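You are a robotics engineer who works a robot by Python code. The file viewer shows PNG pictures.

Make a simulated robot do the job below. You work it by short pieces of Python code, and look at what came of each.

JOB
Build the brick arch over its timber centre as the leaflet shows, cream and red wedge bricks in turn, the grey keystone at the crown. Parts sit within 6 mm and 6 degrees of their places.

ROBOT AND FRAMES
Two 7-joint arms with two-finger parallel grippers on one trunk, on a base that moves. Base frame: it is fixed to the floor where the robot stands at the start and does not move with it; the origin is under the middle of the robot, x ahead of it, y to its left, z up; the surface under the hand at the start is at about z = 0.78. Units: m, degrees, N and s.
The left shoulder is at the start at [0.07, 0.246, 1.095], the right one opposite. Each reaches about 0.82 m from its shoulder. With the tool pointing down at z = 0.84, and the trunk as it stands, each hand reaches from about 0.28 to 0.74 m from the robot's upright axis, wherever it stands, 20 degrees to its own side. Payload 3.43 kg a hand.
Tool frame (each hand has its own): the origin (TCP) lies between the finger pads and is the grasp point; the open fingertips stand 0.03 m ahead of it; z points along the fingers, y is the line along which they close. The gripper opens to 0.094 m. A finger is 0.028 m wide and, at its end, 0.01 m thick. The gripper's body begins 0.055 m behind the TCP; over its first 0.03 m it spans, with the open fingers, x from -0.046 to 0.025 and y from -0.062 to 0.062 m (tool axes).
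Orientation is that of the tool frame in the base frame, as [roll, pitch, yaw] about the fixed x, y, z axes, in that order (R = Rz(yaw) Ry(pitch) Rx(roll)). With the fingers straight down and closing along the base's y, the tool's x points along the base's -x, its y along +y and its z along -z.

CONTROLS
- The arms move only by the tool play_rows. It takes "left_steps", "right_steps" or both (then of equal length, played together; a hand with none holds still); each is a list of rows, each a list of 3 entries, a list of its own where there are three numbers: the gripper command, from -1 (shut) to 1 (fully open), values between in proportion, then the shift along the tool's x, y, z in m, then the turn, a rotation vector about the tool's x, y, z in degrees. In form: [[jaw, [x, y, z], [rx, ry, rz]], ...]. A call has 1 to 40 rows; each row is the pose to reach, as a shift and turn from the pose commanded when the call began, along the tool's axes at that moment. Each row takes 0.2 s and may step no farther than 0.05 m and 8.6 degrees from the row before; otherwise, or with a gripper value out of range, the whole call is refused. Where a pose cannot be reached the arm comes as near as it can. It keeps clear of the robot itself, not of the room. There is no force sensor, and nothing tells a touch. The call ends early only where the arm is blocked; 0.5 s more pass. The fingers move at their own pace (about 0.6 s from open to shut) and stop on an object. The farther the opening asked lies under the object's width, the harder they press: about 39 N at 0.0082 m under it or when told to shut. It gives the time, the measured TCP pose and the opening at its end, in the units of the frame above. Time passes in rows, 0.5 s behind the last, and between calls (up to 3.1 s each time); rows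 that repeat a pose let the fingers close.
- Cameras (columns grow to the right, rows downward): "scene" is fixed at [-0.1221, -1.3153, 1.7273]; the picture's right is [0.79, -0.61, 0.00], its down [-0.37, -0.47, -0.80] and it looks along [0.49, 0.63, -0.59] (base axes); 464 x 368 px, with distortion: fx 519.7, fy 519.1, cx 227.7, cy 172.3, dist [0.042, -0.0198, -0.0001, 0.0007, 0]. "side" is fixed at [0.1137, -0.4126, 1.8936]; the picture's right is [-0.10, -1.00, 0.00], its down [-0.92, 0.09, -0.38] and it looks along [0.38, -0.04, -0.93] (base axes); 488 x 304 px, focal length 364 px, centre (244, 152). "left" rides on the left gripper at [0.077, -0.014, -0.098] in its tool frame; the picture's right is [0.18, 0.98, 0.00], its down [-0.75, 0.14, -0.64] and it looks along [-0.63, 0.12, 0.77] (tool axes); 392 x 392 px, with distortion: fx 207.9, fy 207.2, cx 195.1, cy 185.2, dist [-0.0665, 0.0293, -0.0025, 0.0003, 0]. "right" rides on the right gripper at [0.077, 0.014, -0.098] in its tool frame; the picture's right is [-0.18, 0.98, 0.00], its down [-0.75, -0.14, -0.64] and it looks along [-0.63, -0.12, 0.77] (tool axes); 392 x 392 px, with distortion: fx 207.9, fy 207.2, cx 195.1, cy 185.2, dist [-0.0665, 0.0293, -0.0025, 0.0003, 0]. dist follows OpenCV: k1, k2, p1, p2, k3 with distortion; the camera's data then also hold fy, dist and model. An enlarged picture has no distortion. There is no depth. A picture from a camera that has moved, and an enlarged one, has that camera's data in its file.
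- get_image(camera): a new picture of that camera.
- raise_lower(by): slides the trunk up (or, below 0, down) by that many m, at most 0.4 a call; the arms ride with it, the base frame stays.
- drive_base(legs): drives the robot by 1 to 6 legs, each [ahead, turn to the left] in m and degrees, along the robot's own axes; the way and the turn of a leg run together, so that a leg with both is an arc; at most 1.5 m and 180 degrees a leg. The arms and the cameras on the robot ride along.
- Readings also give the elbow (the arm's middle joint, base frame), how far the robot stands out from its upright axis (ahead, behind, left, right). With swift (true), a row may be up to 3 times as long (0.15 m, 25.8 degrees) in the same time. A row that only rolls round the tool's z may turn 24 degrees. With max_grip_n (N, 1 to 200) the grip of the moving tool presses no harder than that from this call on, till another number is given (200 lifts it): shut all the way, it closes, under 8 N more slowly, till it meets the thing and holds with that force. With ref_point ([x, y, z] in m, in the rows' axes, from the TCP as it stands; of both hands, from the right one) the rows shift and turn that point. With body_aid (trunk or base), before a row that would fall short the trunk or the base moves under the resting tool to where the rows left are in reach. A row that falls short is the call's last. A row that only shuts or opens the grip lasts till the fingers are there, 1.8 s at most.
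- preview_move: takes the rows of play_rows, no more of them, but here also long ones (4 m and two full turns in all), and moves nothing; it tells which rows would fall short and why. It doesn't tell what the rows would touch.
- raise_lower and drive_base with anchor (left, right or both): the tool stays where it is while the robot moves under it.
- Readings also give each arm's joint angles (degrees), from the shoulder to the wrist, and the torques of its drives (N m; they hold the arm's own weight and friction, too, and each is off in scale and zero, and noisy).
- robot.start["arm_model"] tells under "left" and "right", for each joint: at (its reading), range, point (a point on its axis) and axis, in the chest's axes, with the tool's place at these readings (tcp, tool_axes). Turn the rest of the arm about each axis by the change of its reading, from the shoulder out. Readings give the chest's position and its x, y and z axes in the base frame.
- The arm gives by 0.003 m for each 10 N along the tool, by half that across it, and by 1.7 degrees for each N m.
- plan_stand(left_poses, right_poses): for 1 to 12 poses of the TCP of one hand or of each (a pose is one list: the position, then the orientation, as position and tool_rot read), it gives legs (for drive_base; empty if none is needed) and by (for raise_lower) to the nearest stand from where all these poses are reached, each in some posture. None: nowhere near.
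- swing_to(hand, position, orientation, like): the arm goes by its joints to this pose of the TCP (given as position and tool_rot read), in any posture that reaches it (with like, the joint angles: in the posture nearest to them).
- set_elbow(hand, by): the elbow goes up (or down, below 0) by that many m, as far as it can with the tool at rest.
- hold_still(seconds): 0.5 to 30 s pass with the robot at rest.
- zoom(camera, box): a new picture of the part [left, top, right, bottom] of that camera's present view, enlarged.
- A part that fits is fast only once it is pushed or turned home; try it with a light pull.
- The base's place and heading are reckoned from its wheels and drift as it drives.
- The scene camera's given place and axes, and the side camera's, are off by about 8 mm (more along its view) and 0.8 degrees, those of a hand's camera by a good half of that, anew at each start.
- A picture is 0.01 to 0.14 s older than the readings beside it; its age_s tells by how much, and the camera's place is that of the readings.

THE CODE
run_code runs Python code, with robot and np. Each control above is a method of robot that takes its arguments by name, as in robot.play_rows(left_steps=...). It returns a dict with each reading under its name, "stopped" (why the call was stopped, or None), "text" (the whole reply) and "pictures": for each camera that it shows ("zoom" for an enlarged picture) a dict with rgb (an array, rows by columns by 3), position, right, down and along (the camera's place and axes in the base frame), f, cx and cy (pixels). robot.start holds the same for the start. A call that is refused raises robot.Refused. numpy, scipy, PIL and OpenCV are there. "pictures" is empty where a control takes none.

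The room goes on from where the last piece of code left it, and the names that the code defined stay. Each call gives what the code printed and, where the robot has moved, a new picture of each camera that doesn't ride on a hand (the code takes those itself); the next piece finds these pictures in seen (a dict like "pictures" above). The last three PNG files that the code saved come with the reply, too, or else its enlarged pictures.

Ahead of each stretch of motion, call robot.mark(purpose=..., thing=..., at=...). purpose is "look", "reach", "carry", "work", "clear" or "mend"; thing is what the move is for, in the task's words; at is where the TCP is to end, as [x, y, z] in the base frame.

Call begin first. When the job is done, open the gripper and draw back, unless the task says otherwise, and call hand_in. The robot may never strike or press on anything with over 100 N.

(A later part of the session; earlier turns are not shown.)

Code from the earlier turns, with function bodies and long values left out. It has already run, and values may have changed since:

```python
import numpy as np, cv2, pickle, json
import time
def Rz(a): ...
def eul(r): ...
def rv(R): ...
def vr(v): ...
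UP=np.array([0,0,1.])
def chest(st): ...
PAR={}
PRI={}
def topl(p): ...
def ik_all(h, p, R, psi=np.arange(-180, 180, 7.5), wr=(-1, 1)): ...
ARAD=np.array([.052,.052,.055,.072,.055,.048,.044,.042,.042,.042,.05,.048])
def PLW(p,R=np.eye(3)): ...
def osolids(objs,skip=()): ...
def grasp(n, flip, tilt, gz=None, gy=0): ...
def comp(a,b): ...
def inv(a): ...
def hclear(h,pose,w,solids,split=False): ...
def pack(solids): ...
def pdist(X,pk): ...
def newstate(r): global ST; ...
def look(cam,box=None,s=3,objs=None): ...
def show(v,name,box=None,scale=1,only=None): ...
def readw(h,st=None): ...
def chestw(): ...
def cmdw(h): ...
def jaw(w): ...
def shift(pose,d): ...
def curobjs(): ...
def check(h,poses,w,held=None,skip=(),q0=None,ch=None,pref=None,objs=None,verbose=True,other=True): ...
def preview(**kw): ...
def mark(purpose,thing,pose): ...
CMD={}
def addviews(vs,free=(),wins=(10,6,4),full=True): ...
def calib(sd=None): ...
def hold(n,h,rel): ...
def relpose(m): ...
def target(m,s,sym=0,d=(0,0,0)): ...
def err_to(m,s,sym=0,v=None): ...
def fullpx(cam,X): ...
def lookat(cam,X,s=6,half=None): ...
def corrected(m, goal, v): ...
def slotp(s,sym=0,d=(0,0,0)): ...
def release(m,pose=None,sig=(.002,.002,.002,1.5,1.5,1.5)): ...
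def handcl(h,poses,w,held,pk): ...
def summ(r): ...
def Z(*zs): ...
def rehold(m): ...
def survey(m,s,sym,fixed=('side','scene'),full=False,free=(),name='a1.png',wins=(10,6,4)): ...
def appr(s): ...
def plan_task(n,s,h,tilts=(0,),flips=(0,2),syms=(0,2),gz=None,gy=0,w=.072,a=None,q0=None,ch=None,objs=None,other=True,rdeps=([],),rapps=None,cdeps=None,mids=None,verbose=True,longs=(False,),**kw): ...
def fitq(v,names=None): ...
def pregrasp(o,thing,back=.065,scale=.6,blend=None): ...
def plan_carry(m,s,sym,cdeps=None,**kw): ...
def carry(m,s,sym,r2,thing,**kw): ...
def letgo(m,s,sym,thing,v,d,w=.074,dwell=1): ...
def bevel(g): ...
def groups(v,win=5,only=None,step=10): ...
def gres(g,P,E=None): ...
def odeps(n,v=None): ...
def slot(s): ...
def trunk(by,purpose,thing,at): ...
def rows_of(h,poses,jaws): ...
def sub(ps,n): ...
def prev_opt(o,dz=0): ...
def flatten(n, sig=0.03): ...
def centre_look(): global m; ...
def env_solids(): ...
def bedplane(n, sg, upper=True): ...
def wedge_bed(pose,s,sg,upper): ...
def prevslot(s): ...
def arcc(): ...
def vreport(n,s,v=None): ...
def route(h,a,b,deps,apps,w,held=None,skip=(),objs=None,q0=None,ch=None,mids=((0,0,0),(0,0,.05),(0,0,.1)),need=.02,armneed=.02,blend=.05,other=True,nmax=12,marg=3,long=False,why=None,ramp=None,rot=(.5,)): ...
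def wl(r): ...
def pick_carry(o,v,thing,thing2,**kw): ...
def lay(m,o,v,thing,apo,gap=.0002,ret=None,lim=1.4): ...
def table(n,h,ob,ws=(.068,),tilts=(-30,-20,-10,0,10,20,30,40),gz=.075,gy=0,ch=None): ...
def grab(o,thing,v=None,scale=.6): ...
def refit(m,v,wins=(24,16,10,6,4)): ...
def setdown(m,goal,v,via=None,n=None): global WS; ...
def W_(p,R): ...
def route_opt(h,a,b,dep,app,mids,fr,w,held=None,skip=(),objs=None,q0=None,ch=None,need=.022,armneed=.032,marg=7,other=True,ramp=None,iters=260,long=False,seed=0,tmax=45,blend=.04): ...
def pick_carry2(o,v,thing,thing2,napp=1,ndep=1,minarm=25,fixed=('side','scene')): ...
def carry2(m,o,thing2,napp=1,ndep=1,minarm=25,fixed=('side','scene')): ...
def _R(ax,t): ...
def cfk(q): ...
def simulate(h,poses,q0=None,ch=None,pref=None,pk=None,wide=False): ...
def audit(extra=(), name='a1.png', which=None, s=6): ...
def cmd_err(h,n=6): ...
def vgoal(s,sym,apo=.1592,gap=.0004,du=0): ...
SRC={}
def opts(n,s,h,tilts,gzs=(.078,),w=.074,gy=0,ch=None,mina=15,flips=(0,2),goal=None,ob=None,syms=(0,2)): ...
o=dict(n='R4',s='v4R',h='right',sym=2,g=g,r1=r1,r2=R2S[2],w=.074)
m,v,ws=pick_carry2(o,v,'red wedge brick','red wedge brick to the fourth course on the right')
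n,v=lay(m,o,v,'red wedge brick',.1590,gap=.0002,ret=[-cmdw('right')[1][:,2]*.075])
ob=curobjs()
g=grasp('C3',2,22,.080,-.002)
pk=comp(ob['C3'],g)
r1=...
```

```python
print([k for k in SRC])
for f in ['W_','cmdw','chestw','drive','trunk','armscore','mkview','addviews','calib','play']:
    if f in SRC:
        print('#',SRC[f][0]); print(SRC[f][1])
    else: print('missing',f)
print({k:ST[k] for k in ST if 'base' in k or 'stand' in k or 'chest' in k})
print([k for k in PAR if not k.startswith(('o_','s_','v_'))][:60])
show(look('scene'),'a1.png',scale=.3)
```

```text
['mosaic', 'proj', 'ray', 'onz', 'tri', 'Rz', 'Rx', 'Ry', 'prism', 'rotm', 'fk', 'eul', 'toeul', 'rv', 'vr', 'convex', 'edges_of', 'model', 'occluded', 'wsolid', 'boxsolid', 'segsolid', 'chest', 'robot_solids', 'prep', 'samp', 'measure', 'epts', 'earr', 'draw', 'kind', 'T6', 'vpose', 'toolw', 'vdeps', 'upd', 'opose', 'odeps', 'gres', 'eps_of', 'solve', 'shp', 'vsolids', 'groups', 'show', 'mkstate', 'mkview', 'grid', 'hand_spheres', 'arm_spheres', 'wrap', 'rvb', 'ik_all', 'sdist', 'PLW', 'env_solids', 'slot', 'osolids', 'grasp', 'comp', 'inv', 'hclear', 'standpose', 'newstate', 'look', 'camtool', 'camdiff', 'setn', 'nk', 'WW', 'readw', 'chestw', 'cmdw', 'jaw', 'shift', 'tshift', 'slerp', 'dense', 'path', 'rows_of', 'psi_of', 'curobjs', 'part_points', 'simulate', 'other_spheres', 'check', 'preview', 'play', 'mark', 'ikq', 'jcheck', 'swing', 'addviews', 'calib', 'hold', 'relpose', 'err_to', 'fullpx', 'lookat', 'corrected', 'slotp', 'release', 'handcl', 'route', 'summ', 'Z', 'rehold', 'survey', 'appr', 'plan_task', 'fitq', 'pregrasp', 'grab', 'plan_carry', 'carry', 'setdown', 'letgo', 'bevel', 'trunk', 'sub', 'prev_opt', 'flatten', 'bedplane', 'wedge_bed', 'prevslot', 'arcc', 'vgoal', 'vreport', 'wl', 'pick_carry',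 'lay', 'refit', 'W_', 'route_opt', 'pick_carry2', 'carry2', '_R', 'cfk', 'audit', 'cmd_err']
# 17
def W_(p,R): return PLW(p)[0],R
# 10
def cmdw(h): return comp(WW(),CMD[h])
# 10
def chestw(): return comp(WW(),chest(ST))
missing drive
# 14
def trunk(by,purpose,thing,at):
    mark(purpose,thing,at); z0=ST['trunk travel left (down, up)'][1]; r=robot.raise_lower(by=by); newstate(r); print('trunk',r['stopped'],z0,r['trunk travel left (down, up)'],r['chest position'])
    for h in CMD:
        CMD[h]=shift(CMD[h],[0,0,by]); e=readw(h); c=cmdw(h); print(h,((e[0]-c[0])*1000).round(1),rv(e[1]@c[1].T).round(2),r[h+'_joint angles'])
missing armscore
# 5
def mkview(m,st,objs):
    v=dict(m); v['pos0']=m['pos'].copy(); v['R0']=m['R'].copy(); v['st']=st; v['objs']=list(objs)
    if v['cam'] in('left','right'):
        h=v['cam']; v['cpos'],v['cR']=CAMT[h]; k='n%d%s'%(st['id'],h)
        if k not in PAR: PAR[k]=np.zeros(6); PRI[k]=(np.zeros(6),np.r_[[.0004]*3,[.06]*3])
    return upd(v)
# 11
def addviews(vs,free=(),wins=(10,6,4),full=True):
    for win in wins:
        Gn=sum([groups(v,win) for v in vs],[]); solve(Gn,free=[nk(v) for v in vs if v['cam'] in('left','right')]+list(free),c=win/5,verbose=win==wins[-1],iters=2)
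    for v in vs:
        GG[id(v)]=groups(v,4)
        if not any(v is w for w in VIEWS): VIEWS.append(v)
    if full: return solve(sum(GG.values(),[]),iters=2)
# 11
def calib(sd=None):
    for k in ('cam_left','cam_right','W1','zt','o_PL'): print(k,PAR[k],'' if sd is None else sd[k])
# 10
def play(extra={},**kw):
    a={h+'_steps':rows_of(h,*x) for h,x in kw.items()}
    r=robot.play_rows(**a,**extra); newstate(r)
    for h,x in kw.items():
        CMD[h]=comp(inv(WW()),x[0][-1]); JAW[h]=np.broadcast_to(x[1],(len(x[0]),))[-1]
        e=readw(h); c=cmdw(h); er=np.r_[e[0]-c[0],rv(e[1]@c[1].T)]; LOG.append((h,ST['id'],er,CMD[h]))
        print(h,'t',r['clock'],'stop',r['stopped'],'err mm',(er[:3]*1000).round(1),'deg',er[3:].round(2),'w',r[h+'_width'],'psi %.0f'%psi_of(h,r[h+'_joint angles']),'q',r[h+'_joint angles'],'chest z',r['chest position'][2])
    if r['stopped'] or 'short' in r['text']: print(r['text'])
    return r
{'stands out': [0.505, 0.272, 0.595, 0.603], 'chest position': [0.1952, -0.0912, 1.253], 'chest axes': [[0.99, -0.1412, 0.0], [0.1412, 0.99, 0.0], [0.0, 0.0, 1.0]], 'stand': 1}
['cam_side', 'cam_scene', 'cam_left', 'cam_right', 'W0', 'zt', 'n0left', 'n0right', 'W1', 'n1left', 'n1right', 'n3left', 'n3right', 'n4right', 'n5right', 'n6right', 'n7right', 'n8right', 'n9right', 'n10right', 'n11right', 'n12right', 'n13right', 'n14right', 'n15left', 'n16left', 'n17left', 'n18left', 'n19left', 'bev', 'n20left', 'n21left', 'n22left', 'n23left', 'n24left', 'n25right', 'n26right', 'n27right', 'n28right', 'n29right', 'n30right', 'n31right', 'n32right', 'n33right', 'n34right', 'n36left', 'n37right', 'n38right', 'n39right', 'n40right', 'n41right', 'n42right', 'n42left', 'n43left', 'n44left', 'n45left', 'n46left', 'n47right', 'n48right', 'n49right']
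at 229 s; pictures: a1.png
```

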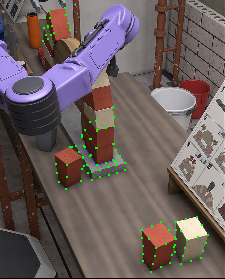

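```python
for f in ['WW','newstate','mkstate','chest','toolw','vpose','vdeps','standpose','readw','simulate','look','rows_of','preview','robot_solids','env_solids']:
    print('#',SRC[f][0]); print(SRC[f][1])
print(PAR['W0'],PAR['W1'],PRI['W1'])
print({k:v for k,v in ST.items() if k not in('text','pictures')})
show(look('scene'),'a1.png',scale=.3)
```

```text
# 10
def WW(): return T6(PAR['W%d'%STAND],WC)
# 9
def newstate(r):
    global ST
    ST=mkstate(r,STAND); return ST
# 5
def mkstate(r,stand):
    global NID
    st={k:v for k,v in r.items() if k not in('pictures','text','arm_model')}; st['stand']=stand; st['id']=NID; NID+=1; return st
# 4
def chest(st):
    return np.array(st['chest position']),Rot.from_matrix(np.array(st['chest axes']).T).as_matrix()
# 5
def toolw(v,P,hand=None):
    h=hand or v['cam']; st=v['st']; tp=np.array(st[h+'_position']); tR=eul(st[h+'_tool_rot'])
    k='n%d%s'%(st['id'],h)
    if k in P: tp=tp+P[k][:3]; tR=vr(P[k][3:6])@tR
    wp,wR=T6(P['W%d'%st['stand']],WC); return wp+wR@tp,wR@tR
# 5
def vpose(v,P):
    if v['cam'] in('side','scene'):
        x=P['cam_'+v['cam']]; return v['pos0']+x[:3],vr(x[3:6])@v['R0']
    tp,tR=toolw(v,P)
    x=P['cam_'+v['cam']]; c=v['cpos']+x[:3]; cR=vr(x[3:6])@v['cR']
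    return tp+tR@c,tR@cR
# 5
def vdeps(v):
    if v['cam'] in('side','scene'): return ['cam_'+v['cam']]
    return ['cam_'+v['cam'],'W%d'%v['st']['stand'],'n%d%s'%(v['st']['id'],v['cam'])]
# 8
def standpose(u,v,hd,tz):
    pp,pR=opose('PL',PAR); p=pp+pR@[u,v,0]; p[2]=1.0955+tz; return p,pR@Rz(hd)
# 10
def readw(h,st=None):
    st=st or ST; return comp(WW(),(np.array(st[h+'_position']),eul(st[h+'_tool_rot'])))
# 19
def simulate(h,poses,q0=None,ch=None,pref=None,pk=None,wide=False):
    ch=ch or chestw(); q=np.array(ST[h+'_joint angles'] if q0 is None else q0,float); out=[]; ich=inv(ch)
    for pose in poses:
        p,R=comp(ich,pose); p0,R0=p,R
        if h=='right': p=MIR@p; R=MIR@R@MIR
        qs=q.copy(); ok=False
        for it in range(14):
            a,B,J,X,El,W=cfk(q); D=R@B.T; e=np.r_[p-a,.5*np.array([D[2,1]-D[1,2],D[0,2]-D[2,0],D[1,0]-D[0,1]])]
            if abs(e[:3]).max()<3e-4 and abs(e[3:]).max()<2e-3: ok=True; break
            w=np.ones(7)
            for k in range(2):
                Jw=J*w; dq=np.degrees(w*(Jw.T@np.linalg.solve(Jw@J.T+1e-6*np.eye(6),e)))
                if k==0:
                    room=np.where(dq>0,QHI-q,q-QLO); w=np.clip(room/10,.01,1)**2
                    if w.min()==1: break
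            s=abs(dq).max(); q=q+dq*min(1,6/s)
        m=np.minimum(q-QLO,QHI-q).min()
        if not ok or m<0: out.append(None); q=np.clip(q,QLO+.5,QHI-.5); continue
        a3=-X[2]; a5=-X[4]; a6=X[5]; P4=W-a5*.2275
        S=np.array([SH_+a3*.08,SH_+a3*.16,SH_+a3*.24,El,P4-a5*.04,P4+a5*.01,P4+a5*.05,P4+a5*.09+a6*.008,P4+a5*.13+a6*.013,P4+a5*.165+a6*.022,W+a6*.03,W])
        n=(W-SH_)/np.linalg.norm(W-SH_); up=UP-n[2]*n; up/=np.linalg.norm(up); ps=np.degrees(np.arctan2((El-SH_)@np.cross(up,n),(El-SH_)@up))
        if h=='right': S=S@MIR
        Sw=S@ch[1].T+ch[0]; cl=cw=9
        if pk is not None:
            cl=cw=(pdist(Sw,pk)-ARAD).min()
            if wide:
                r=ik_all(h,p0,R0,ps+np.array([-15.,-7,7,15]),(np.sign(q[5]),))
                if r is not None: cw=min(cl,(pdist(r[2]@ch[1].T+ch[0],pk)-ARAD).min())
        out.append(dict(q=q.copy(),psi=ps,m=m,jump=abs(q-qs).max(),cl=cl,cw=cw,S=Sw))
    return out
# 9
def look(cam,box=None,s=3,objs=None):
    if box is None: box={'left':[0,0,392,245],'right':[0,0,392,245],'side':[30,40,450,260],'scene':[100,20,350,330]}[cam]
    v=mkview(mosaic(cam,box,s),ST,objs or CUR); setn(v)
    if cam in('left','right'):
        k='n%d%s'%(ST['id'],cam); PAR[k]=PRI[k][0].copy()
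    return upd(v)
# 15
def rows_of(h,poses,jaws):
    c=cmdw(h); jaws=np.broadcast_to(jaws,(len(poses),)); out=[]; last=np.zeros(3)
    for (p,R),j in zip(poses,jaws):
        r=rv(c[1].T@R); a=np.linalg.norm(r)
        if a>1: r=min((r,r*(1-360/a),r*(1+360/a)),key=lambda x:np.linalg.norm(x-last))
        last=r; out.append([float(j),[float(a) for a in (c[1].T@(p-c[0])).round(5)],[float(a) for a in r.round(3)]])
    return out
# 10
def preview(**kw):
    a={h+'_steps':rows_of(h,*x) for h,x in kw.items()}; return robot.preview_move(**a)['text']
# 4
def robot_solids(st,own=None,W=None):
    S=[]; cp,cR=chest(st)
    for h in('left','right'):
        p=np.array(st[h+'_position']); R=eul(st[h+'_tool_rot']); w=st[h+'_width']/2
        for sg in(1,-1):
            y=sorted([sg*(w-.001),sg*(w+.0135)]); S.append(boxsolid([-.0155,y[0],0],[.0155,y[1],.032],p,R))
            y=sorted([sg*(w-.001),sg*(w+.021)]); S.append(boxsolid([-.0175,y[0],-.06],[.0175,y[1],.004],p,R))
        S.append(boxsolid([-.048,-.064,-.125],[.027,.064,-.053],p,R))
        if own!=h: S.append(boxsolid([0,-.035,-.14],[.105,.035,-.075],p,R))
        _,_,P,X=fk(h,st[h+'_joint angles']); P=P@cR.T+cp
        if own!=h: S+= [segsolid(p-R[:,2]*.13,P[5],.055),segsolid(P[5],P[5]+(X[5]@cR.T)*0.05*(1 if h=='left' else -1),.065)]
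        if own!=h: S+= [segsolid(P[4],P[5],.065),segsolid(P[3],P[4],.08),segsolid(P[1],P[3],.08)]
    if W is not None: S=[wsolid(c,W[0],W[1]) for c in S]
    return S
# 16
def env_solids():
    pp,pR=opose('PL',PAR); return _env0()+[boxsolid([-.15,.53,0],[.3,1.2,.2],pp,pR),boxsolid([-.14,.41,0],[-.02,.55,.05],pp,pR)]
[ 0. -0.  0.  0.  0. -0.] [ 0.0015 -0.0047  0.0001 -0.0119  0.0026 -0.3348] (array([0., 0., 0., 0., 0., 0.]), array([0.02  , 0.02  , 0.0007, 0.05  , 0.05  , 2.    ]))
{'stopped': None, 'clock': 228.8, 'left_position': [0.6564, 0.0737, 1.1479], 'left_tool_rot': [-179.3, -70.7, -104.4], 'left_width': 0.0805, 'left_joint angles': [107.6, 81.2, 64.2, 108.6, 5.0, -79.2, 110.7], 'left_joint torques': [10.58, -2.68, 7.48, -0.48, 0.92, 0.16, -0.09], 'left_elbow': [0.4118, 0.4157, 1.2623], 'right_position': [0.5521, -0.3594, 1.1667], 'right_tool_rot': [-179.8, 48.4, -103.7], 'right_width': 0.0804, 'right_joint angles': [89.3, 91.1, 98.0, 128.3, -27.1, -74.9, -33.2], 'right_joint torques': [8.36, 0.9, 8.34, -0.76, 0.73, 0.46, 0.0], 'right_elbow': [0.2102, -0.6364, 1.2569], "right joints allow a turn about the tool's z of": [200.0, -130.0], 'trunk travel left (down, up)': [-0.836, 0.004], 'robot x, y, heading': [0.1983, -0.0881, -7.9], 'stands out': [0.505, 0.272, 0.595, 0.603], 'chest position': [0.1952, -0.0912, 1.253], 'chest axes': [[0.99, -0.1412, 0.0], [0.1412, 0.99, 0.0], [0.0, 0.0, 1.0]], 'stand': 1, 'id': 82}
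at 229 s; pictures: a1.png
```

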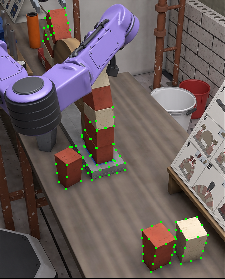

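```python
def vch(back,dz=0):
    c=chestw(); d=-c[1][:,0]*back+UP*dz; return (c[0]+d,c[1]),d
def future(upto):
    ob=dict(curobjs()); 
    for n,s in [('C3','v5L'),('C6','v5R'),('R5','v6L'),('R6','v6R')][:upto]: ob[n]=slotp(s,0)
    return ob
def best(n,s,h,ch,ob,tilts=(-30,-20,-10,0,10,20,30),gz=.078,w=.072):
    sol=osolids(ob,[n])+env_solids(); pkk=pack(sol); res=[]
    def arm(p):
        p_,R_=comp(inv(ch),p); r=ik_all(h,p_,R_,np.arange(15,106,15.),(-1,))
        if r is None: return 0
        c=(pdist(r[2]@ch[1].T+ch[0],pkk)-ARAD).min(1); return int(((r[3]>8)&(c>.03)).sum())
    for fl in(0,2):
        for tl in tilts:
            g=grasp(n,fl,tl,gz); pk=comp(ob[n],g); f,b=hclear(h,pk,w,sol,1)
            if f<.002 or b<.015: continue
            a=min(arm(pk),arm(shift(pk,-pk[1][:,2]*.07)),arm(shift(pk,UP*.12)))
            if a==0: continue
            for sym in(0,2):
                pl=comp(slotp(s,sym),g); f2,b2=hclear(h,pl,.06,sol,1)
                if b2<.012: continue
                a2=min(arm(pl),arm(shift(pl,UP*.12)))
                if a2: res.append((min(a,a2),a+a2,fl,tl,sym,round(np.linalg.norm(rv(pl[1]@pk[1].T)))))
    return sorted(res,reverse=True)[:4]
t0=time.time()
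for back,dz in((0,0),(.08,0),(.12,0),(.1,-.07)):
    ch,d=vch(back,dz); print('back',back,dz)
    for i,(n,s,hs) in enumerate([('C3','v5L',['left']),('C6','v5R',['right']),('R5','v6L',['left','right']),('R6','v6R',['right']),('K','k',['left','right'])]):
        for h in hs: print('  ',n,h,best(n,s,h,ch,future(i),gz=.1 if n=='K' else .078,w=.066 if n=='C6' else .072))
print(time.time()-t0, PAR['s_key'])
show(look('scene'),'a1.png',scale=.3)
```

```text
back 0 0
   C3 left [(2, 8, 2, 0, 2, 155), (2, 4, 2, 0, 0, 38)]
   C6 right [(6, 12, 2, 20, 0, 174), (5, 11, 2, 10, 0, 174), (5, 11, 2, 0, 0, 174), (5, 11, 0, 10, 2, 28)]
   R5 left []
   R5 right []
   R6 right [(6, 13, 2, -20, 0, 174), (6, 12, 2, -10, 0, 174), (6, 12, 2, -30, 0, 174), (6, 12, 0, -10, 2, 15)]
   K left []
   K right []
back 0.08 0
   C3 left [(6, 14, 2, 20, 0, 38), (6, 14, 0, -20, 0, 38), (6, 13, 2, 20, 2, 155), (6, 13, 2, 10, 2, 155)]
   C6 right [(7, 14, 2, 0, 0, 174), (7, 14, 2, -10, 0, 174), (7, 14, 0, 10, 2, 28), (7, 14, 0, 0, 2, 28)]
   R5 left [(2, 9, 2, -30, 2, 22), (2, 9, 0, 30, 2, 22), (2, 7, 0, 30, 0, 163), (2, 4, 2, -30, 0, 163)]
   R5 right [(5, 12, 0, -30, 2, 22), (3, 9, 0, 30, 0, 163), (3, 8, 2, 30, 2, 22), (2, 8, 0, 0, 2, 22)]
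   R6 right [(5, 12, 2, 0, 0, 174), (5, 12, 2, -30, 0, 174), (5, 12, 0, 0, 2, 15), (5, 12, 0, -20, 2, 15)]
   K left [(5, 12, 0, -10, 0, 52), (5, 12, 0, -20, 0, 52), (5, 12, 0, -30, 0, 52), (5, 11, 0, 0, 0, 52)]
   K right [(6, 13, 2, 0, 0, 52), (6, 12, 0, 0, 2, 128), (5, 11, 2, 10, 0, 52), (4, 10, 2, 10, 2, 128)]
back 0.12 0
   C3 left [(6, 13, 2, 30, 0, 38), (6, 13, 2, 20, 2, 155), (6, 13, 2, 20, 0, 38), (6, 13, 0, -20, 0, 38)]
   C6 right [(7, 15, 2, -20, 0, 174), (4, 11, 2, -20, 2, 28)]
   R5 left [(2, 9, 2, -30, 2, 22), (2, 8, 0, 30, 2, 22), (2, 7, 0, 30, 0, 163), (2, 4, 2, -30, 0, 163)]
   R5 right [(6, 13, 0, -30, 2, 22), (3, 9, 2, 30, 2, 22), (3, 9, 0, 30, 0, 163), (2, 9, 0, 20, 0, 163)]
   R6 right [(6, 13, 2, 10, 0, 174), (6, 13, 2, 0, 0, 174), (6, 13, 0, 0, 2, 15), (6, 13, 0, -10, 2, 15)]
   K left [(6, 13, 0, -20, 0, 52), (6, 13, 0, -30, 0, 52), (5, 12, 0, -10, 0, 52), (5, 11, 0, 0, 0, 52)]
   K right [(6, 13, 2, 0, 0, 52), (6, 13, 0, 0, 2, 128), (5, 12, 0, -10, 2, 128), (4, 10, 2, 10, 0, 52)]
back 0.1 -0.07
   C3 left [(7, 15, 0, -20, 0, 38), (6, 13, 2, 20, 0, 38), (6, 12, 2, 20, 2, 155), (5, 12, 2, 10, 2, 155)]
   C6 right [(7, 14, 2, -20, 0, 174), (6, 13, 2, 0, 0, 174), (6, 13, 2, -10, 0, 174), (6, 13, 0, 10, 2, 28)]
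   R5 left [(3, 10, 2, -30, 2, 22), (3, 8, 0, 30, 2, 22), (3, 6, 0, 30, 0, 163)]
   R5 right [(4, 11, 0, -30, 2, 22), (3, 9, 0, 30, 0, 163), (3, 7, 2, 30, 2, 22), (2, 8, 0, 20, 0, 163)]
   R6 right [(6, 13, 0, -10, 2, 15), (6, 12, 2, 10, 0, 174), (6, 12, 0, -20, 2, 15), (5, 12, 2, 0, 0, 174)]
   K left [(6, 13, 0, -20, 0, 52), (6, 13, 0, -30, 0, 52), (6, 12, 0, -10, 0, 52), (4, 10, 2, 30, 0, 52)]
   K right [(4, 11, 2, 0, 0, 52), (4, 10, 0, -10, 2, 128), (4, 9, 0, 0, 2, 128), (3, 9, 2, 20, 2, 128)]
2.212357521057129 [0.0377 0.0693 0.0555 0.1295]
at 229 s; pictures: a1.png
```

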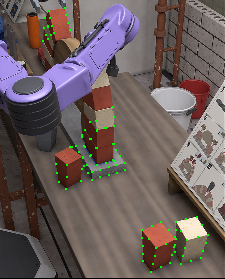

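```python
ob=curobjs(); sol=osolids(ob)+env_solids(); pkk=pack(sol)
for b in np.arange(0,.1,.01):
    ch,d=vch(b); out=[]
    for h in('left','right'):
        p=shift(readw(h),d); f,bd=hclear(h,p,.0805,sol,1); s=simulate(h,[p],None,ch,None,pkk)[0]; out+=[f*1e3,bd*1e3,s['cl']*1e3]
    print(round(b,2),np.round(out))
w1=lookat('side',PLW([0,.21,.35])[0],6,(60,40)); show(w1,'a1.png')
```

```text
0.0 [ 18.  79. 132.  18.  93. 150.]
0.01 [ 17.  78. 131.  19.  93. 151.]
0.02 [ 16.  78. 130.  20.  92. 152.]
0.03 [ 16.  77. 129.  21.  92. 153.]
0.04 [ 15.  76. 128.  21.  91. 153.]
0.05 [ 14.  76. 127.  22.  91. 154.]
0.06 [ 13.  75. 126.  22.  91. 155.]
0.07 [ 12.  75. 125.  23.  90. 156.]
0.08 [ 12.  74. 124.  24.  90. 157.]
0.09 [ 13.  74. 123.  25.  89. 158.]
at 229 s; pictures: a1.png
```

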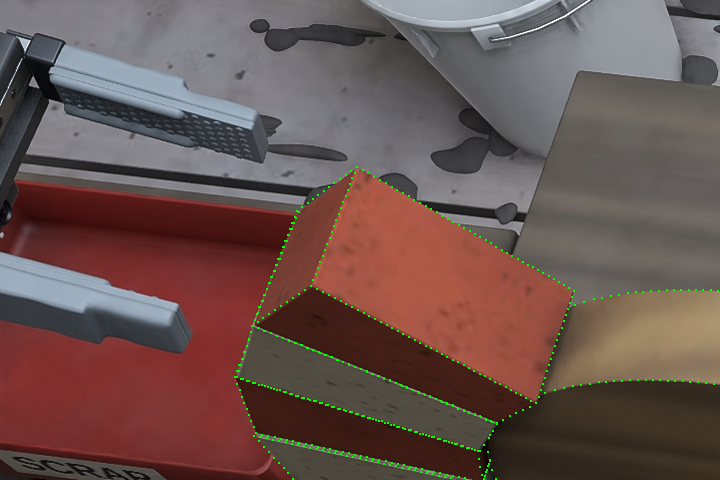

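```python
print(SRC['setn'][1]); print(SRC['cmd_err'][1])
old=dict(ST); oldC=dict(CMD); ch,d=vch(.085)
pkC3=comp(curobjs()['C3'],grasp('C3',2,20,.078,-.002))
mark('reach','cream wedge brick in front of the arch',shift(cmdw('left'),d))
r=robot.drive_base(legs=[[-.085,.7]])
STAND=2; PAR['W2']=PAR['W1'].copy(); PRI['W2']=(PAR['W1'].copy(),np.array([.004,.004,.0004,.03,.03,.5]))
newstate(r); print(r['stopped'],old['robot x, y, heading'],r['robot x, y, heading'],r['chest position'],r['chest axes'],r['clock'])
def bp(st): 
    x,y,hd=st['robot x, y, heading']; return np.array([x,y,0.]),Rz(hd)
Tb=comp(bp(ST),inv(bp(old))); Tc=comp(chest(ST),inv(chest(old)))
for h in('left','right'):
    rd=lambda st:(np.array(st[h+'_position']),eul(st[h+'_tool_rot']))
    A=comp(Tb,oldC[h]); B=comp(Tc,oldC[h]); C=comp(rd(ST),comp(inv(rd(old)),oldC[h]))
    print(h,((B[0]-A[0])*1e3).round(1),((C[0]-A[0])*1e3).round(1),rv(B[1]@A[1].T).round(2),rv(C[1]@A[1].T).round(2),((rd(ST)[0]-A[0])*1e3).round(1))
    CMD[h]=A
vl=look('left'); vr_=look('right'); show(vl,'a1.png',scale=.6); show(vr_,'a2.png',scale=.6)
```

```text
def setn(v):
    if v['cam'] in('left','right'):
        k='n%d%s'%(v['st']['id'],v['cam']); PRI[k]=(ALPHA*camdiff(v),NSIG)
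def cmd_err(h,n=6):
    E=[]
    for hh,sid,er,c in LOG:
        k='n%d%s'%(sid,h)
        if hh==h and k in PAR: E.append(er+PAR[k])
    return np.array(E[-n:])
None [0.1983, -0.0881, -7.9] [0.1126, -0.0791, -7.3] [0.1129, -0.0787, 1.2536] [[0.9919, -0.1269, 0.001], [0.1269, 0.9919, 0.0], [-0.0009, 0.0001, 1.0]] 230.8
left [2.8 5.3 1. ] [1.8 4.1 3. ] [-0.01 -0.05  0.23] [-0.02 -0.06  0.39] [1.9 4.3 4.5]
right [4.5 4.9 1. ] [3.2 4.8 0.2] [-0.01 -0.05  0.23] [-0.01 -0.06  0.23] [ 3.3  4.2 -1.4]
at 231 s; pictures: scene, side, a1.png, a2.png
```

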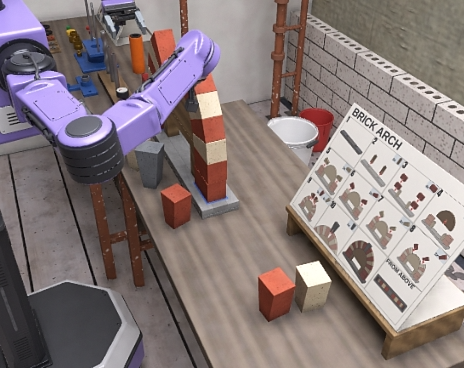

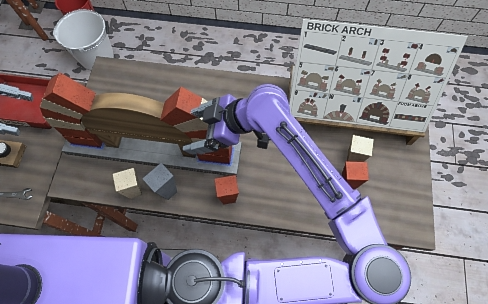

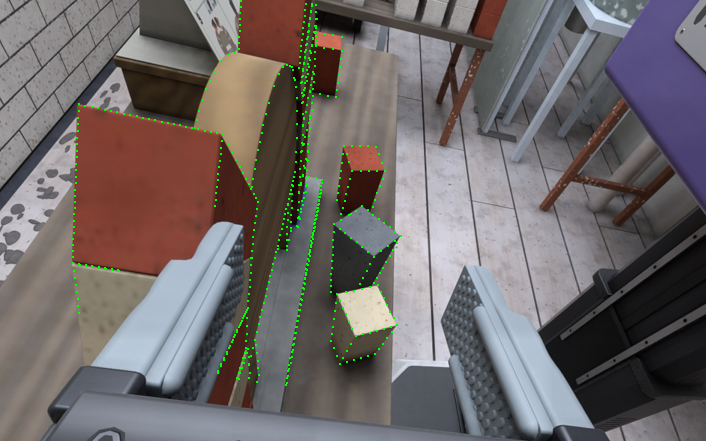

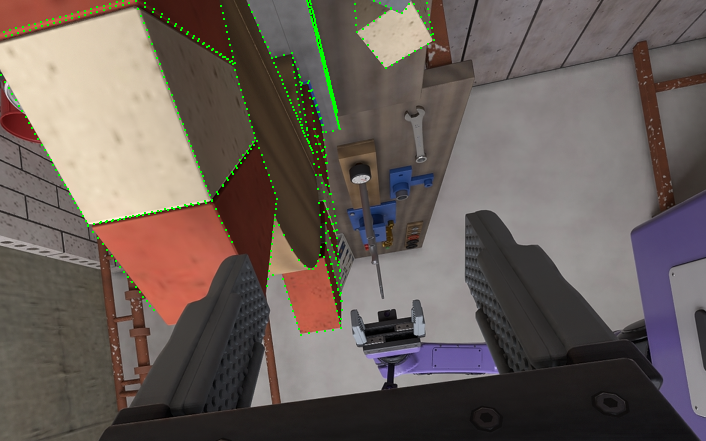

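```python
for h in('left','right'):
    B=comp(Tc,oldC[h]); C=comp(rd(ST) if False else (np.array(ST[h+'_position']),eul(ST[h+'_tool_rot'])),comp(inv((np.array(old[h+'_position']),eul(old[h+'_tool_rot']))),oldC[h]))
    CMD[h]=((B[0]+C[0])/2,vr(rv(C[1]@B[1].T)/2)@B[1])
    print(h,((readw(h)[0]-cmdw(h)[0])*1e3).round(1),rv(readw(h)[1]@cmdw(h)[1].T).round(2))
addviews([vl,vr_],free=['W2'],full=False); print(PAR['W1'],PAR['W2']); print(fitq(vl),fitq(vr_))
ws,out=audit(extra=[vl,vr_])
```

```text
left [-0.4 -0.4  2.5] [ 0.06 -0.03 -0.04]
right [-0.6 -0.6 -2. ] [-0.14 -0.1  -0.12]
n 1216 med 0.397 inl 0.853
[ 0.0015 -0.0047  0.0001 -0.0119  0.0026 -0.3348] [ 0.0009 -0.0059  0.0001  0.0063  0.019  -0.4081]
{'P3@s': (12, 0.45), 'P4@s': (13, 0.29), 'R1@s': (91, 0.63), 'R2@s': (24, 0.22), 'R3@s': (34, 0.27), 'R4@s': (38, 0.14), 'R5': (44, 0.24), 'R6': (21, 0.29), 'C1@s': (9, 2.85), 'C2@s': (36, 0.83), 'C3': (53, 0.29), 'C4@s': (30, 0.27), 'C5@s': (32, 0.89), 'K': (53, 0.18), 'A@s': (6, 0.36), 'B@s': (16, 0.25), 'PL': (45, 1.46), 'CB@s': (84, 0.25)} {'P1@s': (16, 0.47), 'P2@s': (25, 0.36), 'R1@s': (47, 0.18), 'R2@s': (23, 0.36), 'R3@s': (46, 2.81), 'R4@s': (79, 0.84), 'C1@s': (20, 1.55), 'C2@s': (28, 0.34), 'C3': (40, 0.41), 'C5@s': (149, 0.91), 'K': (6, 0.25), 'A@s': (25, 0.36), 'PL': (25, 0.28), 'CB@s': (45, 0.2)}
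pL A@s moved [0.1 0.1 0. ] [-0.02 -0.   -0.01] n 51 (array([-0.48, -0.51,  0.1 ]), array([-0.02, -0.01, -0.41]))
pR B@s moved [-0.1 -0.1 -0. ] [ 0.01 -0.02 -0.  ] n 43 (array([-0.43, -0.76,  0.01]), array([ 0.01, -0.02, -0.13]))
b1L P2@s moved [ 0.1  0.1 -0.1] [ 0.   -0.11 -0.01] n 76 (array([-0.6 ,  1.29, -0.24]), array([ 0.  , -0.12, -0.18]))
b2L P1@s moved [-0.1 -0.   0.3] [-0.07 -0.01 -0.11] n 52 (array([ 0.7 , -0.52,  0.66]), array([-0.07, -0.  , -0.35]))
b1R P4@s moved [ 0.1 -0.1 -0.1] [-0.06 -0.11  0.02] n 130 (array([-0.63,  0.29, -0.17]), array([-0.07, -0.12, -0.09]))
b2R P3@s moved [0.1 0.4 0. ] [ 0.01 -0.03 -0.03] n 100 (array([ 0.47, -0.93,  0.12]), array([ 0.01, -0.03,  0.31]))
c CB@s moved [-0.1 -0.1 -0.1] [-0.    0.03 -0.  ] n 252 (array([ 0.31, -1.  , -0.3 ]), array([-0.  ,  0.01,  0.06]))
v1L C1@s moved [ 0.2  0.1 -0. ] [0.01 0.14 0.06] n 87 v1L gap in/out 0.31 0.01 apo 160.28 | off nominal: u -0.8 rad -0.7 tan 0.1 ang 0.33
v1R C4@s moved [0.  0.2 0.2] [-0.08  0.02 -0.08] n 108 v1R gap in/out 0.74 0.81 apo 160.23 | off nominal: u -0.2 rad 1.2 tan -0.1 ang 0.14
v2L R2@s moved [0.  0.  0.1] [ 0.03 -0.01 -0.05] n 110 v2L gap in/out 0.18 0.21 apo 160.14 | off nominal: u 0.5 rad -0.8 tan -0.5 ang 0.28
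v2R R3@s moved [ 0.   0.1 -0.3] [-0.04  0.06 -0.04] n 143 v2R gap in/out 0.63 -0.32 apo 159.57 | off nominal: u -0.2 rad 0.5 tan -1.0 ang 0.34
v3L C2@s moved [0.  0.2 0.3] [0.08 0.01 0.16] n 135 v3L gap in/out 1.23 0.50 apo 159.23 | off nominal: u 0.1 rad -1.6 tan -0.2 ang 0.29
v3R C5@s moved [-0.3 -0.2  0.6] [ 0.09  0.16 -0.04] n 245 v3R gap in/out 0.41 0.97 apo 158.73 | off nominal: u 0.4 rad -0.5 tan -1.2 ang 0.37
v4L R1@s moved [-0.1 -0.1  0. ] [-0.03  0.04  0.01] n 267 v4L gap in/out -0.01 0.07 apo 159.19 | off nominal: u 0.3 rad -1.5 tan -0.6 ang 0.35
v4R R4@s moved [ 0.1  0.1 -0.3] [0.07 0.02 0.06] n 217 v4R gap in/out 0.86 -0.23 apo 158.38 | off nominal: u 0.1 rad -1.0 tan -1.6 ang 0.28
at 231 s; pictures: a1.png, a3.png
```

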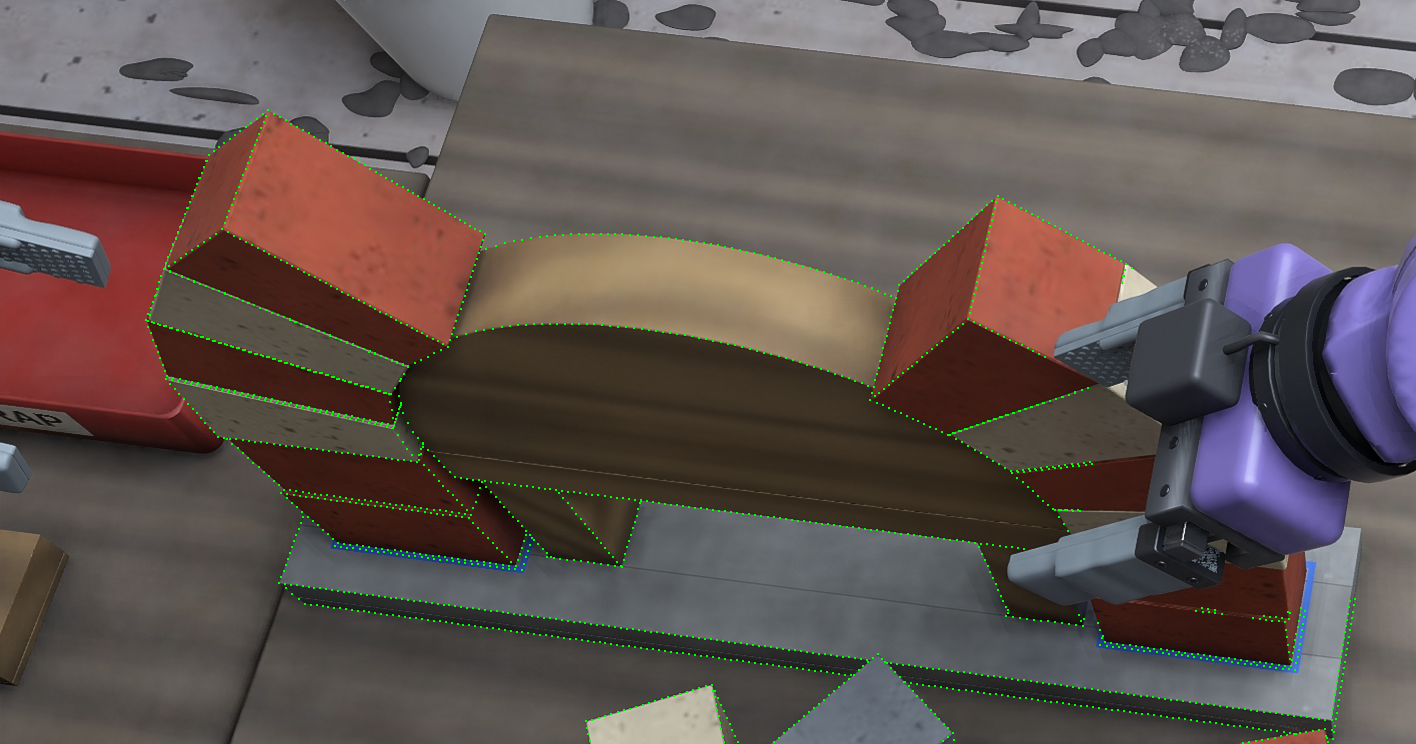

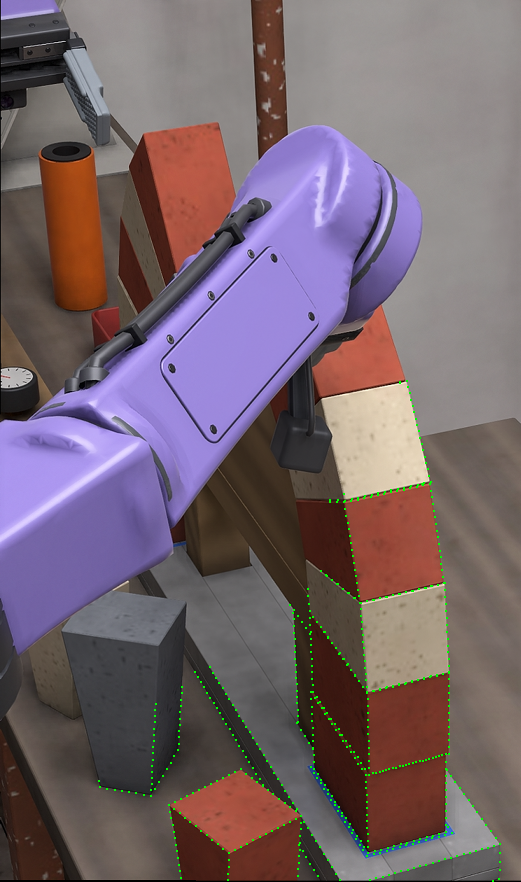

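```python
ob=curobjs(); hv,ap=appr('v5L'); g=grasp('C3',2,20,.079,-.002); pk=comp(ob['C3'],g)
r1=route_opt('left',cmdw('left'),pk,[],[-pk[1][:,2]*.085],[[-.14,.16,.3]],[.4],.074,iters=300,blend=.03,ramp=(.03,.09,.3),tmax=25)
print(summ(r1),r1['pen'],r1['x'].round(3))
_=check('left',r1['poses'],.074,verbose=2)
r2=route_opt('left',pk,comp(shift(vgoal('v5L',0),hv),g),[UP*.04],ap[0],[[-.135,.05,.24],[-.09,.08,.41]],[.2,.7],.06,held=('C3',inv(g)),skip=['C3'],q0=r1['q'],ramp=(.04,.012,.35),iters=500,blend=.03,tmax=35)
print(summ(r2),r2['pen'],r2['x'].round(3))
_=check('left',r2['poses'],.06,held=('C3',inv(g)),skip=['C3'],q0=r1['q'],verbose=2)
o=dict(n='C3',s='v5L',h='left',sym=0,g=g,r1=r1,r2=r2,w=.074)
print(prev_opt(o))
show(look('scene'),'a1.png',scale=.3)
```

```text
n17 len0.38 arm62/62 oth205 marg3 jump18 psi8 q[121, -18, 18, 118, -39, 17, 164] (np.float64(0.0), np.float64(3.8)) [[-0.124  0.089  0.323  0.382  0.13   0.085  0.054]]
left   i fing body held  arm armW othr  psi marg jump   q
        0   14   74  999  122  122  376   84   34    2  108   81   64  110    3  -77  112
        2   17   50  999  131  131  346   84   27    7  110   81   63  117   -8  -69  121
        4   30   27  999   79   79  297   83   19   12  114   76   61  125  -27  -59  141
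        6   46   38  999   62   62  260   75    6   13  119   64   54  131  -49  -49  166
        8   60   53  999   83   79  225   42    3   18  137   30   28  133  -53  -17  169
       10   36   65  999  100   78  205   15    3   14  137   -2   22  131  -47    7  169
       12    9   48  999   97   93  210    8    3    4  130  -14   20  125  -44   15  169
       13    9   44  999   92   84  215    7    4    3  127  -16   19  122  -43   16  168
       14    9   32  999   87   76  219    7    5    3  124  -18   18  120  -41   17  167
       16    9   18  999   80   69  225    8    5    1  121  -18   18  118  -39   17  164
n18 len0.44 arm53/52 oth185 marg5 jump11 psi67 q[122, 47, 55, 98, -6, -64, 123] (0, 0.0) [[-0.12   0.052  0.243  0.276  0.025 -0.043 -0.016]
 [-0.085  0.089  0.413  0.576  0.003 -0.012 -0.015]]
left   i fing body held  arm armW othr  psi marg jump   q
        0   38   35    8   85   71  219    8    5    2  123  -18   19  119  -39   16  164
        2   34   52   20   89   79  199   10    7    4  129  -13   22  123  -39   12  165
        4   35   48   29   84   59  185   19    9    8  138    2   25  129  -44    2  163
        6   44   36   52   71   69  201   35   12   11  143   23   30  131  -44  -16  160
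        8   32   24   41   53   52  235   49   15   10  145   39   37  129  -34  -36  154
        9   31   17   33   85   85  236   55   18    9  145   44   40  126  -28  -45  151
       10   43   35   24  114  114  242   59   23    8  144   48   44  121  -21  -53  147
       12   47   53   34  106  106  255   65   37    7  133   48   52  107   -9  -63  135
       14   31   43   25  105  105  260   67   46    4  124   46   56   98   -4  -66  126
       16   15   29    9   95   95  263   67   46    1  122   47   55   98   -6  -64  124
       17   11   26    6   93   93  264   67   46    1  122   47   55   98   -6  -64  123
every row is in reach
at 231 s; pictures: scene, side, a1.png
```

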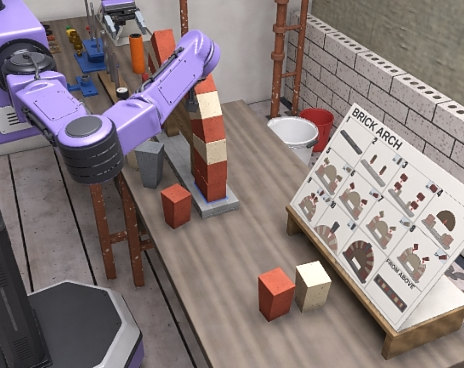

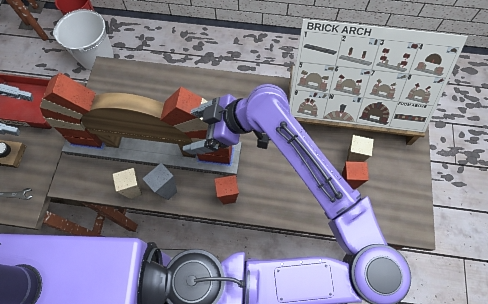

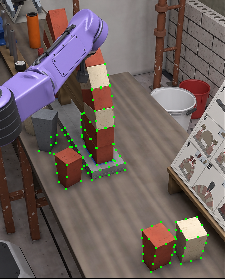

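```python
ch=chestw(); pkk=pack(osolids(ob,['C3'])+env_solids())
def iks(h,pose,ch=None,pkk=None,ps=np.arange(0,106,15.),sg=-1):
    ch=ch or chestw(); pkk=pkk or pack(osolids(curobjs())+env_solids())
    p_,R_=comp(inv(ch),pose); r=ik_all(h,p_,R_,ps,(sg,))
    if r is None: print('  none'); return
    c=(pdist(r[2]@ch[1].T+ch[0],pkk)-ARAD).min(1)
    for a,q,cc,m_ in zip(r[0],r[1],c,r[3]): print('  psi %d'%a,q.round(),'cl %.0f m %.0f'%(cc*1e3,m_))
for fl,tl in((2,20),(2,30),(0,-20)):
    print(fl,tl); iks('left',comp(ob['C3'],grasp('C3',fl,tl,.079,-.002)),pkk=pkk)
show(look('scene'),'a1.png',scale=.3)
```

```text
2 20
  psi 30 [ 113.    0.   26.  118. -147.  -16.  -87.] cl 72 m 17
  psi 45 [ 106.   12.   34.  118. -124.  -25. -116.] cl 68 m 26
  psi 60 [  98.   23.   43.  118. -115.  -36. -129.] cl 77 m 26
  psi 75 [  86.   32.   54.  118. -112.  -48. -137.] cl 80 m 26
  psi 90 [  72.   38.   69.  118. -111.  -59. -144.] cl 80 m 26
  psi 105 [  55.   41.   87.  118. -111.  -71. -149.] cl 63 m 23
2 30
  psi 0 [120. -22.  12. 120. 147. -37.   6.] cl 66 m 1
  psi 15 [116.  -9.  17. 120. 154. -28. -17.] cl 66 m 10
  psi 45 [ 105.   16.   30.  120. -162.  -22.  -86.] cl 66 m 2
  psi 60 [  96.   27.   40.  120. -141.  -28. -115.] cl 66 m 23
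  psi 75 [  85.   37.   52.  120. -129.  -36. -134.] cl 66 m 24
  psi 90 [  69.   44.   68.  120. -122.  -46. -146.] cl 66 m 24
  psi 105 [  50.   47.   88.  120. -120.  -56. -155.] cl 66 m 17
0 -20
  psi 30 [ 113.    0.   26.  118. -147.  -16.   93.] cl 72 m 17
  psi 45 [ 106.   12.   34.  118. -124.  -25.   64.] cl 68 m 26
  psi 60 [  98.   23.   43.  118. -115.  -36.   51.] cl 77 m 26
  psi 75 [  86.   32.   54.  118. -112.  -48.   43.] cl 80 m 26
  psi 90 [  72.   38.   69.  118. -111.  -59.   36.] cl 80 m 26
  psi 105 [  55.   41.   87.  118. -111.  -71.   31.] cl 63 m 26
at 231 s; pictures: a1.png
```

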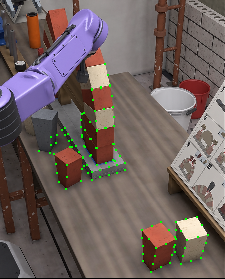

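```python
g=grasp('C3',0,-21,.079,-.002); pk=comp(ob['C3'],g); print(np.round(np.array(hclear('left',pk,.074,osolids(ob,['C3']),1))*1e3,1))
RS={}
for lg in(False,True):
    r1=route_opt('left',cmdw('left'),pk,[],[-pk[1][:,2]*.085],[[-.16,.17,.32]],[.45],.074,iters=250,blend=.03,ramp=(.03,.09,.3),tmax=22,long=lg)
    print(lg,summ(r1),r1['pen'],r1['x'].round(3)); RS[lg]=r1
    _=check('left',r1['poses'],.074,verbose=3)
show(look('scene'),'a1.png',scale=.3)
```

```text
[33.1 24.5]
False n29 len0.36 arm36/36 oth247 marg13 jump9 psi84 q[78, 37, 63, 118, -112, -54, 39] (0, 0.0) [[-0.126  0.167  0.303  0.532 -0.016 -0.053  0.017]]
left   i fing body held  arm armW othr  psi marg jump   q
        0   14   76  999  127  127  381   83   36    2  107   81   64  108    5  -80  109
        3   20   63  999  121  121  365   82   36    5  106   78   65  108    3  -83   99
        6   25   46  999  129  129  345   82   35    5  105   74   66  109   -3  -85   84
        9   38   26  999  101  101  325   82   32    5  105   72   68  112  -12  -85   69
       11   54   20  999   78   78  314   83   29    4  104   71   69  115  -20  -83   61
       12   63   24  999   69   69  308   83   27    5  104   70   70  117  -24  -81   56
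       15   70   32  999   44   44  293   82   21    6  101   66   70  123  -40  -74   45
       16   69   34  999   36   36  289   82   19    6  100   64   70  125  -47  -71   42
       18   69   38  999   53   53  264   82   16    8   97   60   69  128  -62  -66   37
       21   45   51  999   86   86  247   82   13    9   92   52   66  131  -87  -60   36
       22   35   58  999   97   97  247   82   13    8   90   49   65  131  -95  -60   36
       24    9   50  999   99   99  253   83   18    4   84   42   63  126 -106  -57   38
       25    9   41  999   96   96  256   83   21    3   81   40   63  123 -109  -56   38
       27    9   26  999   84   84  256   84   25    2   78   37   63  119 -112  -54   39
       28    9   25  999   79   79  256   84   26    1   78   37   63  118 -112  -54   39
True n34 len0.38 arm65/65 oth250 marg2 jump16 psi108 q[51, 42, 90, 118, 29, 71, 170] (0, 0.0) [[-0.125  0.173  0.197  0.218  0.066  0.32   0.211]]
left   i fing body held  arm armW othr  psi marg jump   q
        0   14   74  999  127  127  381   83   35    1  107   82   64  109    4  -78  111
        3   16   56  999  113  113  367   82   30    5  106   85   61  114   -0  -67  117
        6   29   40  999   87   87  351   81   23    6  102   88   56  121   -9  -51  129
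        9   45   43  999  106   97  345   79   18    6   99   88   52  126  -19  -34  144
       12   66   41  999  118  113  341   76    3   14  110   85   35  131  -36  -17  169
       15   67   62  999  139  121  334   65    2    7  125   70   16  136  -20    6  170
       18   50   88  999  137  132  312   63    2    7  120   61   22  139    0   22  170
       21   30   81  999  126  126  292   69    2    6  110   56   37  140   20   37  170
       24   24   78  999  109  109  282   81    2    8   93   55   57  137   33   53  170
       27   26   66  999   90   90  256   97    2    8   68   52   83  132   37   71  170
       28   14   61  999   83   83  250  102    2    8   60   50   90  129   35   76  170
       30    9   40  999   69   69  256  106    2    3   54   45   90  123   31   74  170
       33    9   25  999   65   65  256  108    2    1   51   42   90  118   29   71  170
at 231 s; pictures: a1.png
```

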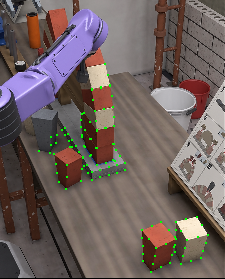

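```python
r1=route_opt('left',cmdw('left'),pk,[],[-pk[1][:,2]*.085],[[-.135,.165,.305]],[.53],.074,iters=250,blend=.03,ramp=(.03,.09,.3),tmax=22,armneed=.045,need=.025)
print(summ(r1),r1['pen'],r1['x'].round(3)); _=check('left',r1['poses'],.074,verbose=6)
r2=route_opt('left',pk,comp(shift(vgoal('v5L',0),hv),g),[UP*.04],ap[0],[[-.135,.05,.24],[-.09,.08,.41]],[.2,.7],.06,held=('C3',inv(g)),skip=['C3'],q0=r1['q'],ramp=(.04,.012,.35),iters=500,blend=.03,tmax=35,armneed=.045,need=.025,marg=10)
print(summ(r2),r2['pen'],r2['x'].round(3))
_=check('left',r2['poses'],.06,held=('C3',inv(g)),skip=['C3'],q0=r1['q'],verbose=2)
o=dict(n='C3',s='v5L',h='left',sym=0,g=g,r1=r1,r2=r2,w=.074)
a=sub(r1['poses'],22); b=sub(r2['poses'],17); print(preview(left=(a+b,.5)))
show(look('scene'),'a1.png',scale=.3)
```

```text
n29 len0.36 arm45/45 oth248 marg13 jump8 psi82 q[80, 36, 61, 118, -112, -52, 40] (0, 0.0) [[-0.136  0.157  0.296  0.501 -0.068 -0.109  0.013]]
left   i fing body held  arm armW othr  psi marg jump   q
        0   14   76  999  127  127  381   83   35    2  107   81   64  109    5  -79  109
        6   30   43  999  126  126  343   83   32    5  105   77   66  112   -5  -81   81
        9   49   23  999   97   97  319   83   28    5  104   75   68  116  -14  -78   65
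       12   75   36  999   61   61  302   83   23    4  103   74   69  121  -27  -73   51
       15   80   44  999   45   45  288   82   18    6  100   69   68  126  -43  -67   40
       18   75   45  999   62   62  264   81   15    7   97   61   67  129  -63  -60   35
       22   34   58  999   98   98  248   81   13    7   92   49   63  131  -95  -57   36
       24    9   50  999   99   99  252   81   18    4   86   42   61  126 -106  -55   39
       27    9   26  999   84   84  256   82   25    2   80   36   61  119 -112  -52   39
       28    9   25  999   79   79  256   82   26    1   80   36   61  118 -112  -52   40
n18 len0.45 arm59/59 oth229 marg11 jump10 psi88 q[96, 53, 87, 98, -25, -74, -40] (0, 0.0) [[-0.136  0.056  0.258  0.521  0.038 -0.012  0.016]
 [-0.087  0.08   0.408  0.517 -0.034 -0.021 -0.023]]
left   i fing body held  arm armW othr  psi marg jump   q
        0   38   24    8   87   87  253   82   25    1   81   36   61  119 -111  -53   40
        2   34   50   21   91   91  241   81   20    3   86   39   62  124 -105  -55   38
        4   38   49   33   89   89  233   81   14    8   93   48   65  130  -93  -53   24
        6   57   42   54   78   78  231   81   11   10  100   56   70  133  -75  -54    8
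        8   40   34   51   59   59  230   83   13    9  106   60   77  131  -57  -60   -3
        9   35   22   39   85   85  229   84   17    8  107   60   80  127  -49  -64   -7
       10   45   32   25  107  107  236   85   22    8  108   60   83  122  -41  -67  -12
       12   46   50   36  103  103  251   88   37    8  104   55   87  107  -29  -73  -26
       14   30   45   25  106  106  260   89   46    4   99   52   88   98  -23  -76  -36
       16   14   31    9   96   96  263   88   46    1   96   53   88   98  -25  -74  -39
       17   11   28    6   94   94  264   88   46    1   96   53   87   98  -25  -74  -40
every row is in reach
at 231 s; pictures: scene, side, a1.png
```

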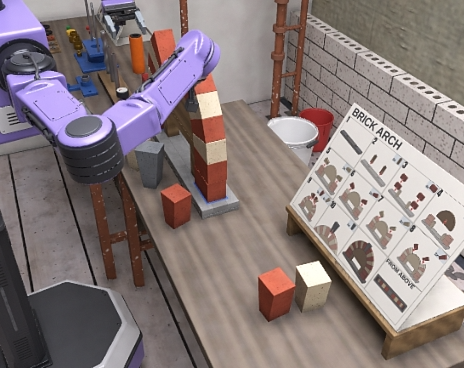

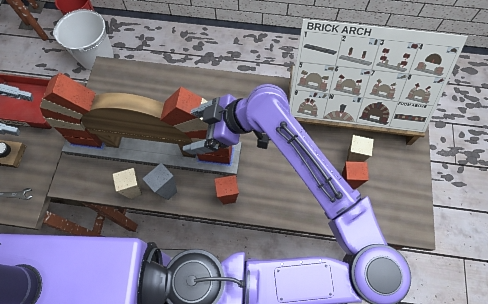

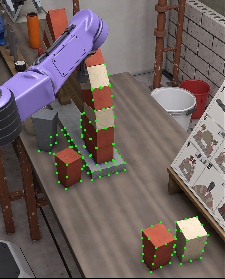

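```python
v=pregrasp(o,'cream wedge brick',back=.07)
addviews([v],free=['W2'],full=False); print(PAR['W2'],fitq(v))
w1=look('side'); show(w1,'a2.png',scale=.8)
```

```text
min clear [ 13.  23. 999.  44.  44. 247.] psi 81.0
left t 237.3 stop None err mm [ 0.9  0.6 -0.5] deg [0.28 0.17 0.08] w 0.0742 psi 81 q [89.2, 44.2, 61.5, 128.8, -102.9, -56.8, 37.8] chest z 1.2537
n 301 med 0.244 inl 0.924
{'P4@s': (11, 0.34), 'C3': (124, 0.26), 'K': (32, 0.53), 'A@s': (32, 0.1), 'B@s': (24, 0.26), 'PL': (71, 0.22), 'CB@s': (7, 0.24)}
n 299 med 0.213 inl 0.92
[ 0.0009 -0.0049  0.     -0.0127 -0.0009 -0.3967] {'P4@s': (11, 0.33), 'C3': (124, 0.23), 'K': (31, 0.4), 'A@s': (32, 0.04), 'B@s': (24, 0.26), 'PL': (71, 0.18), 'CB@s': (6, 0.18)}
at 237 s; pictures: scene, side, a1.png, a2.png
```

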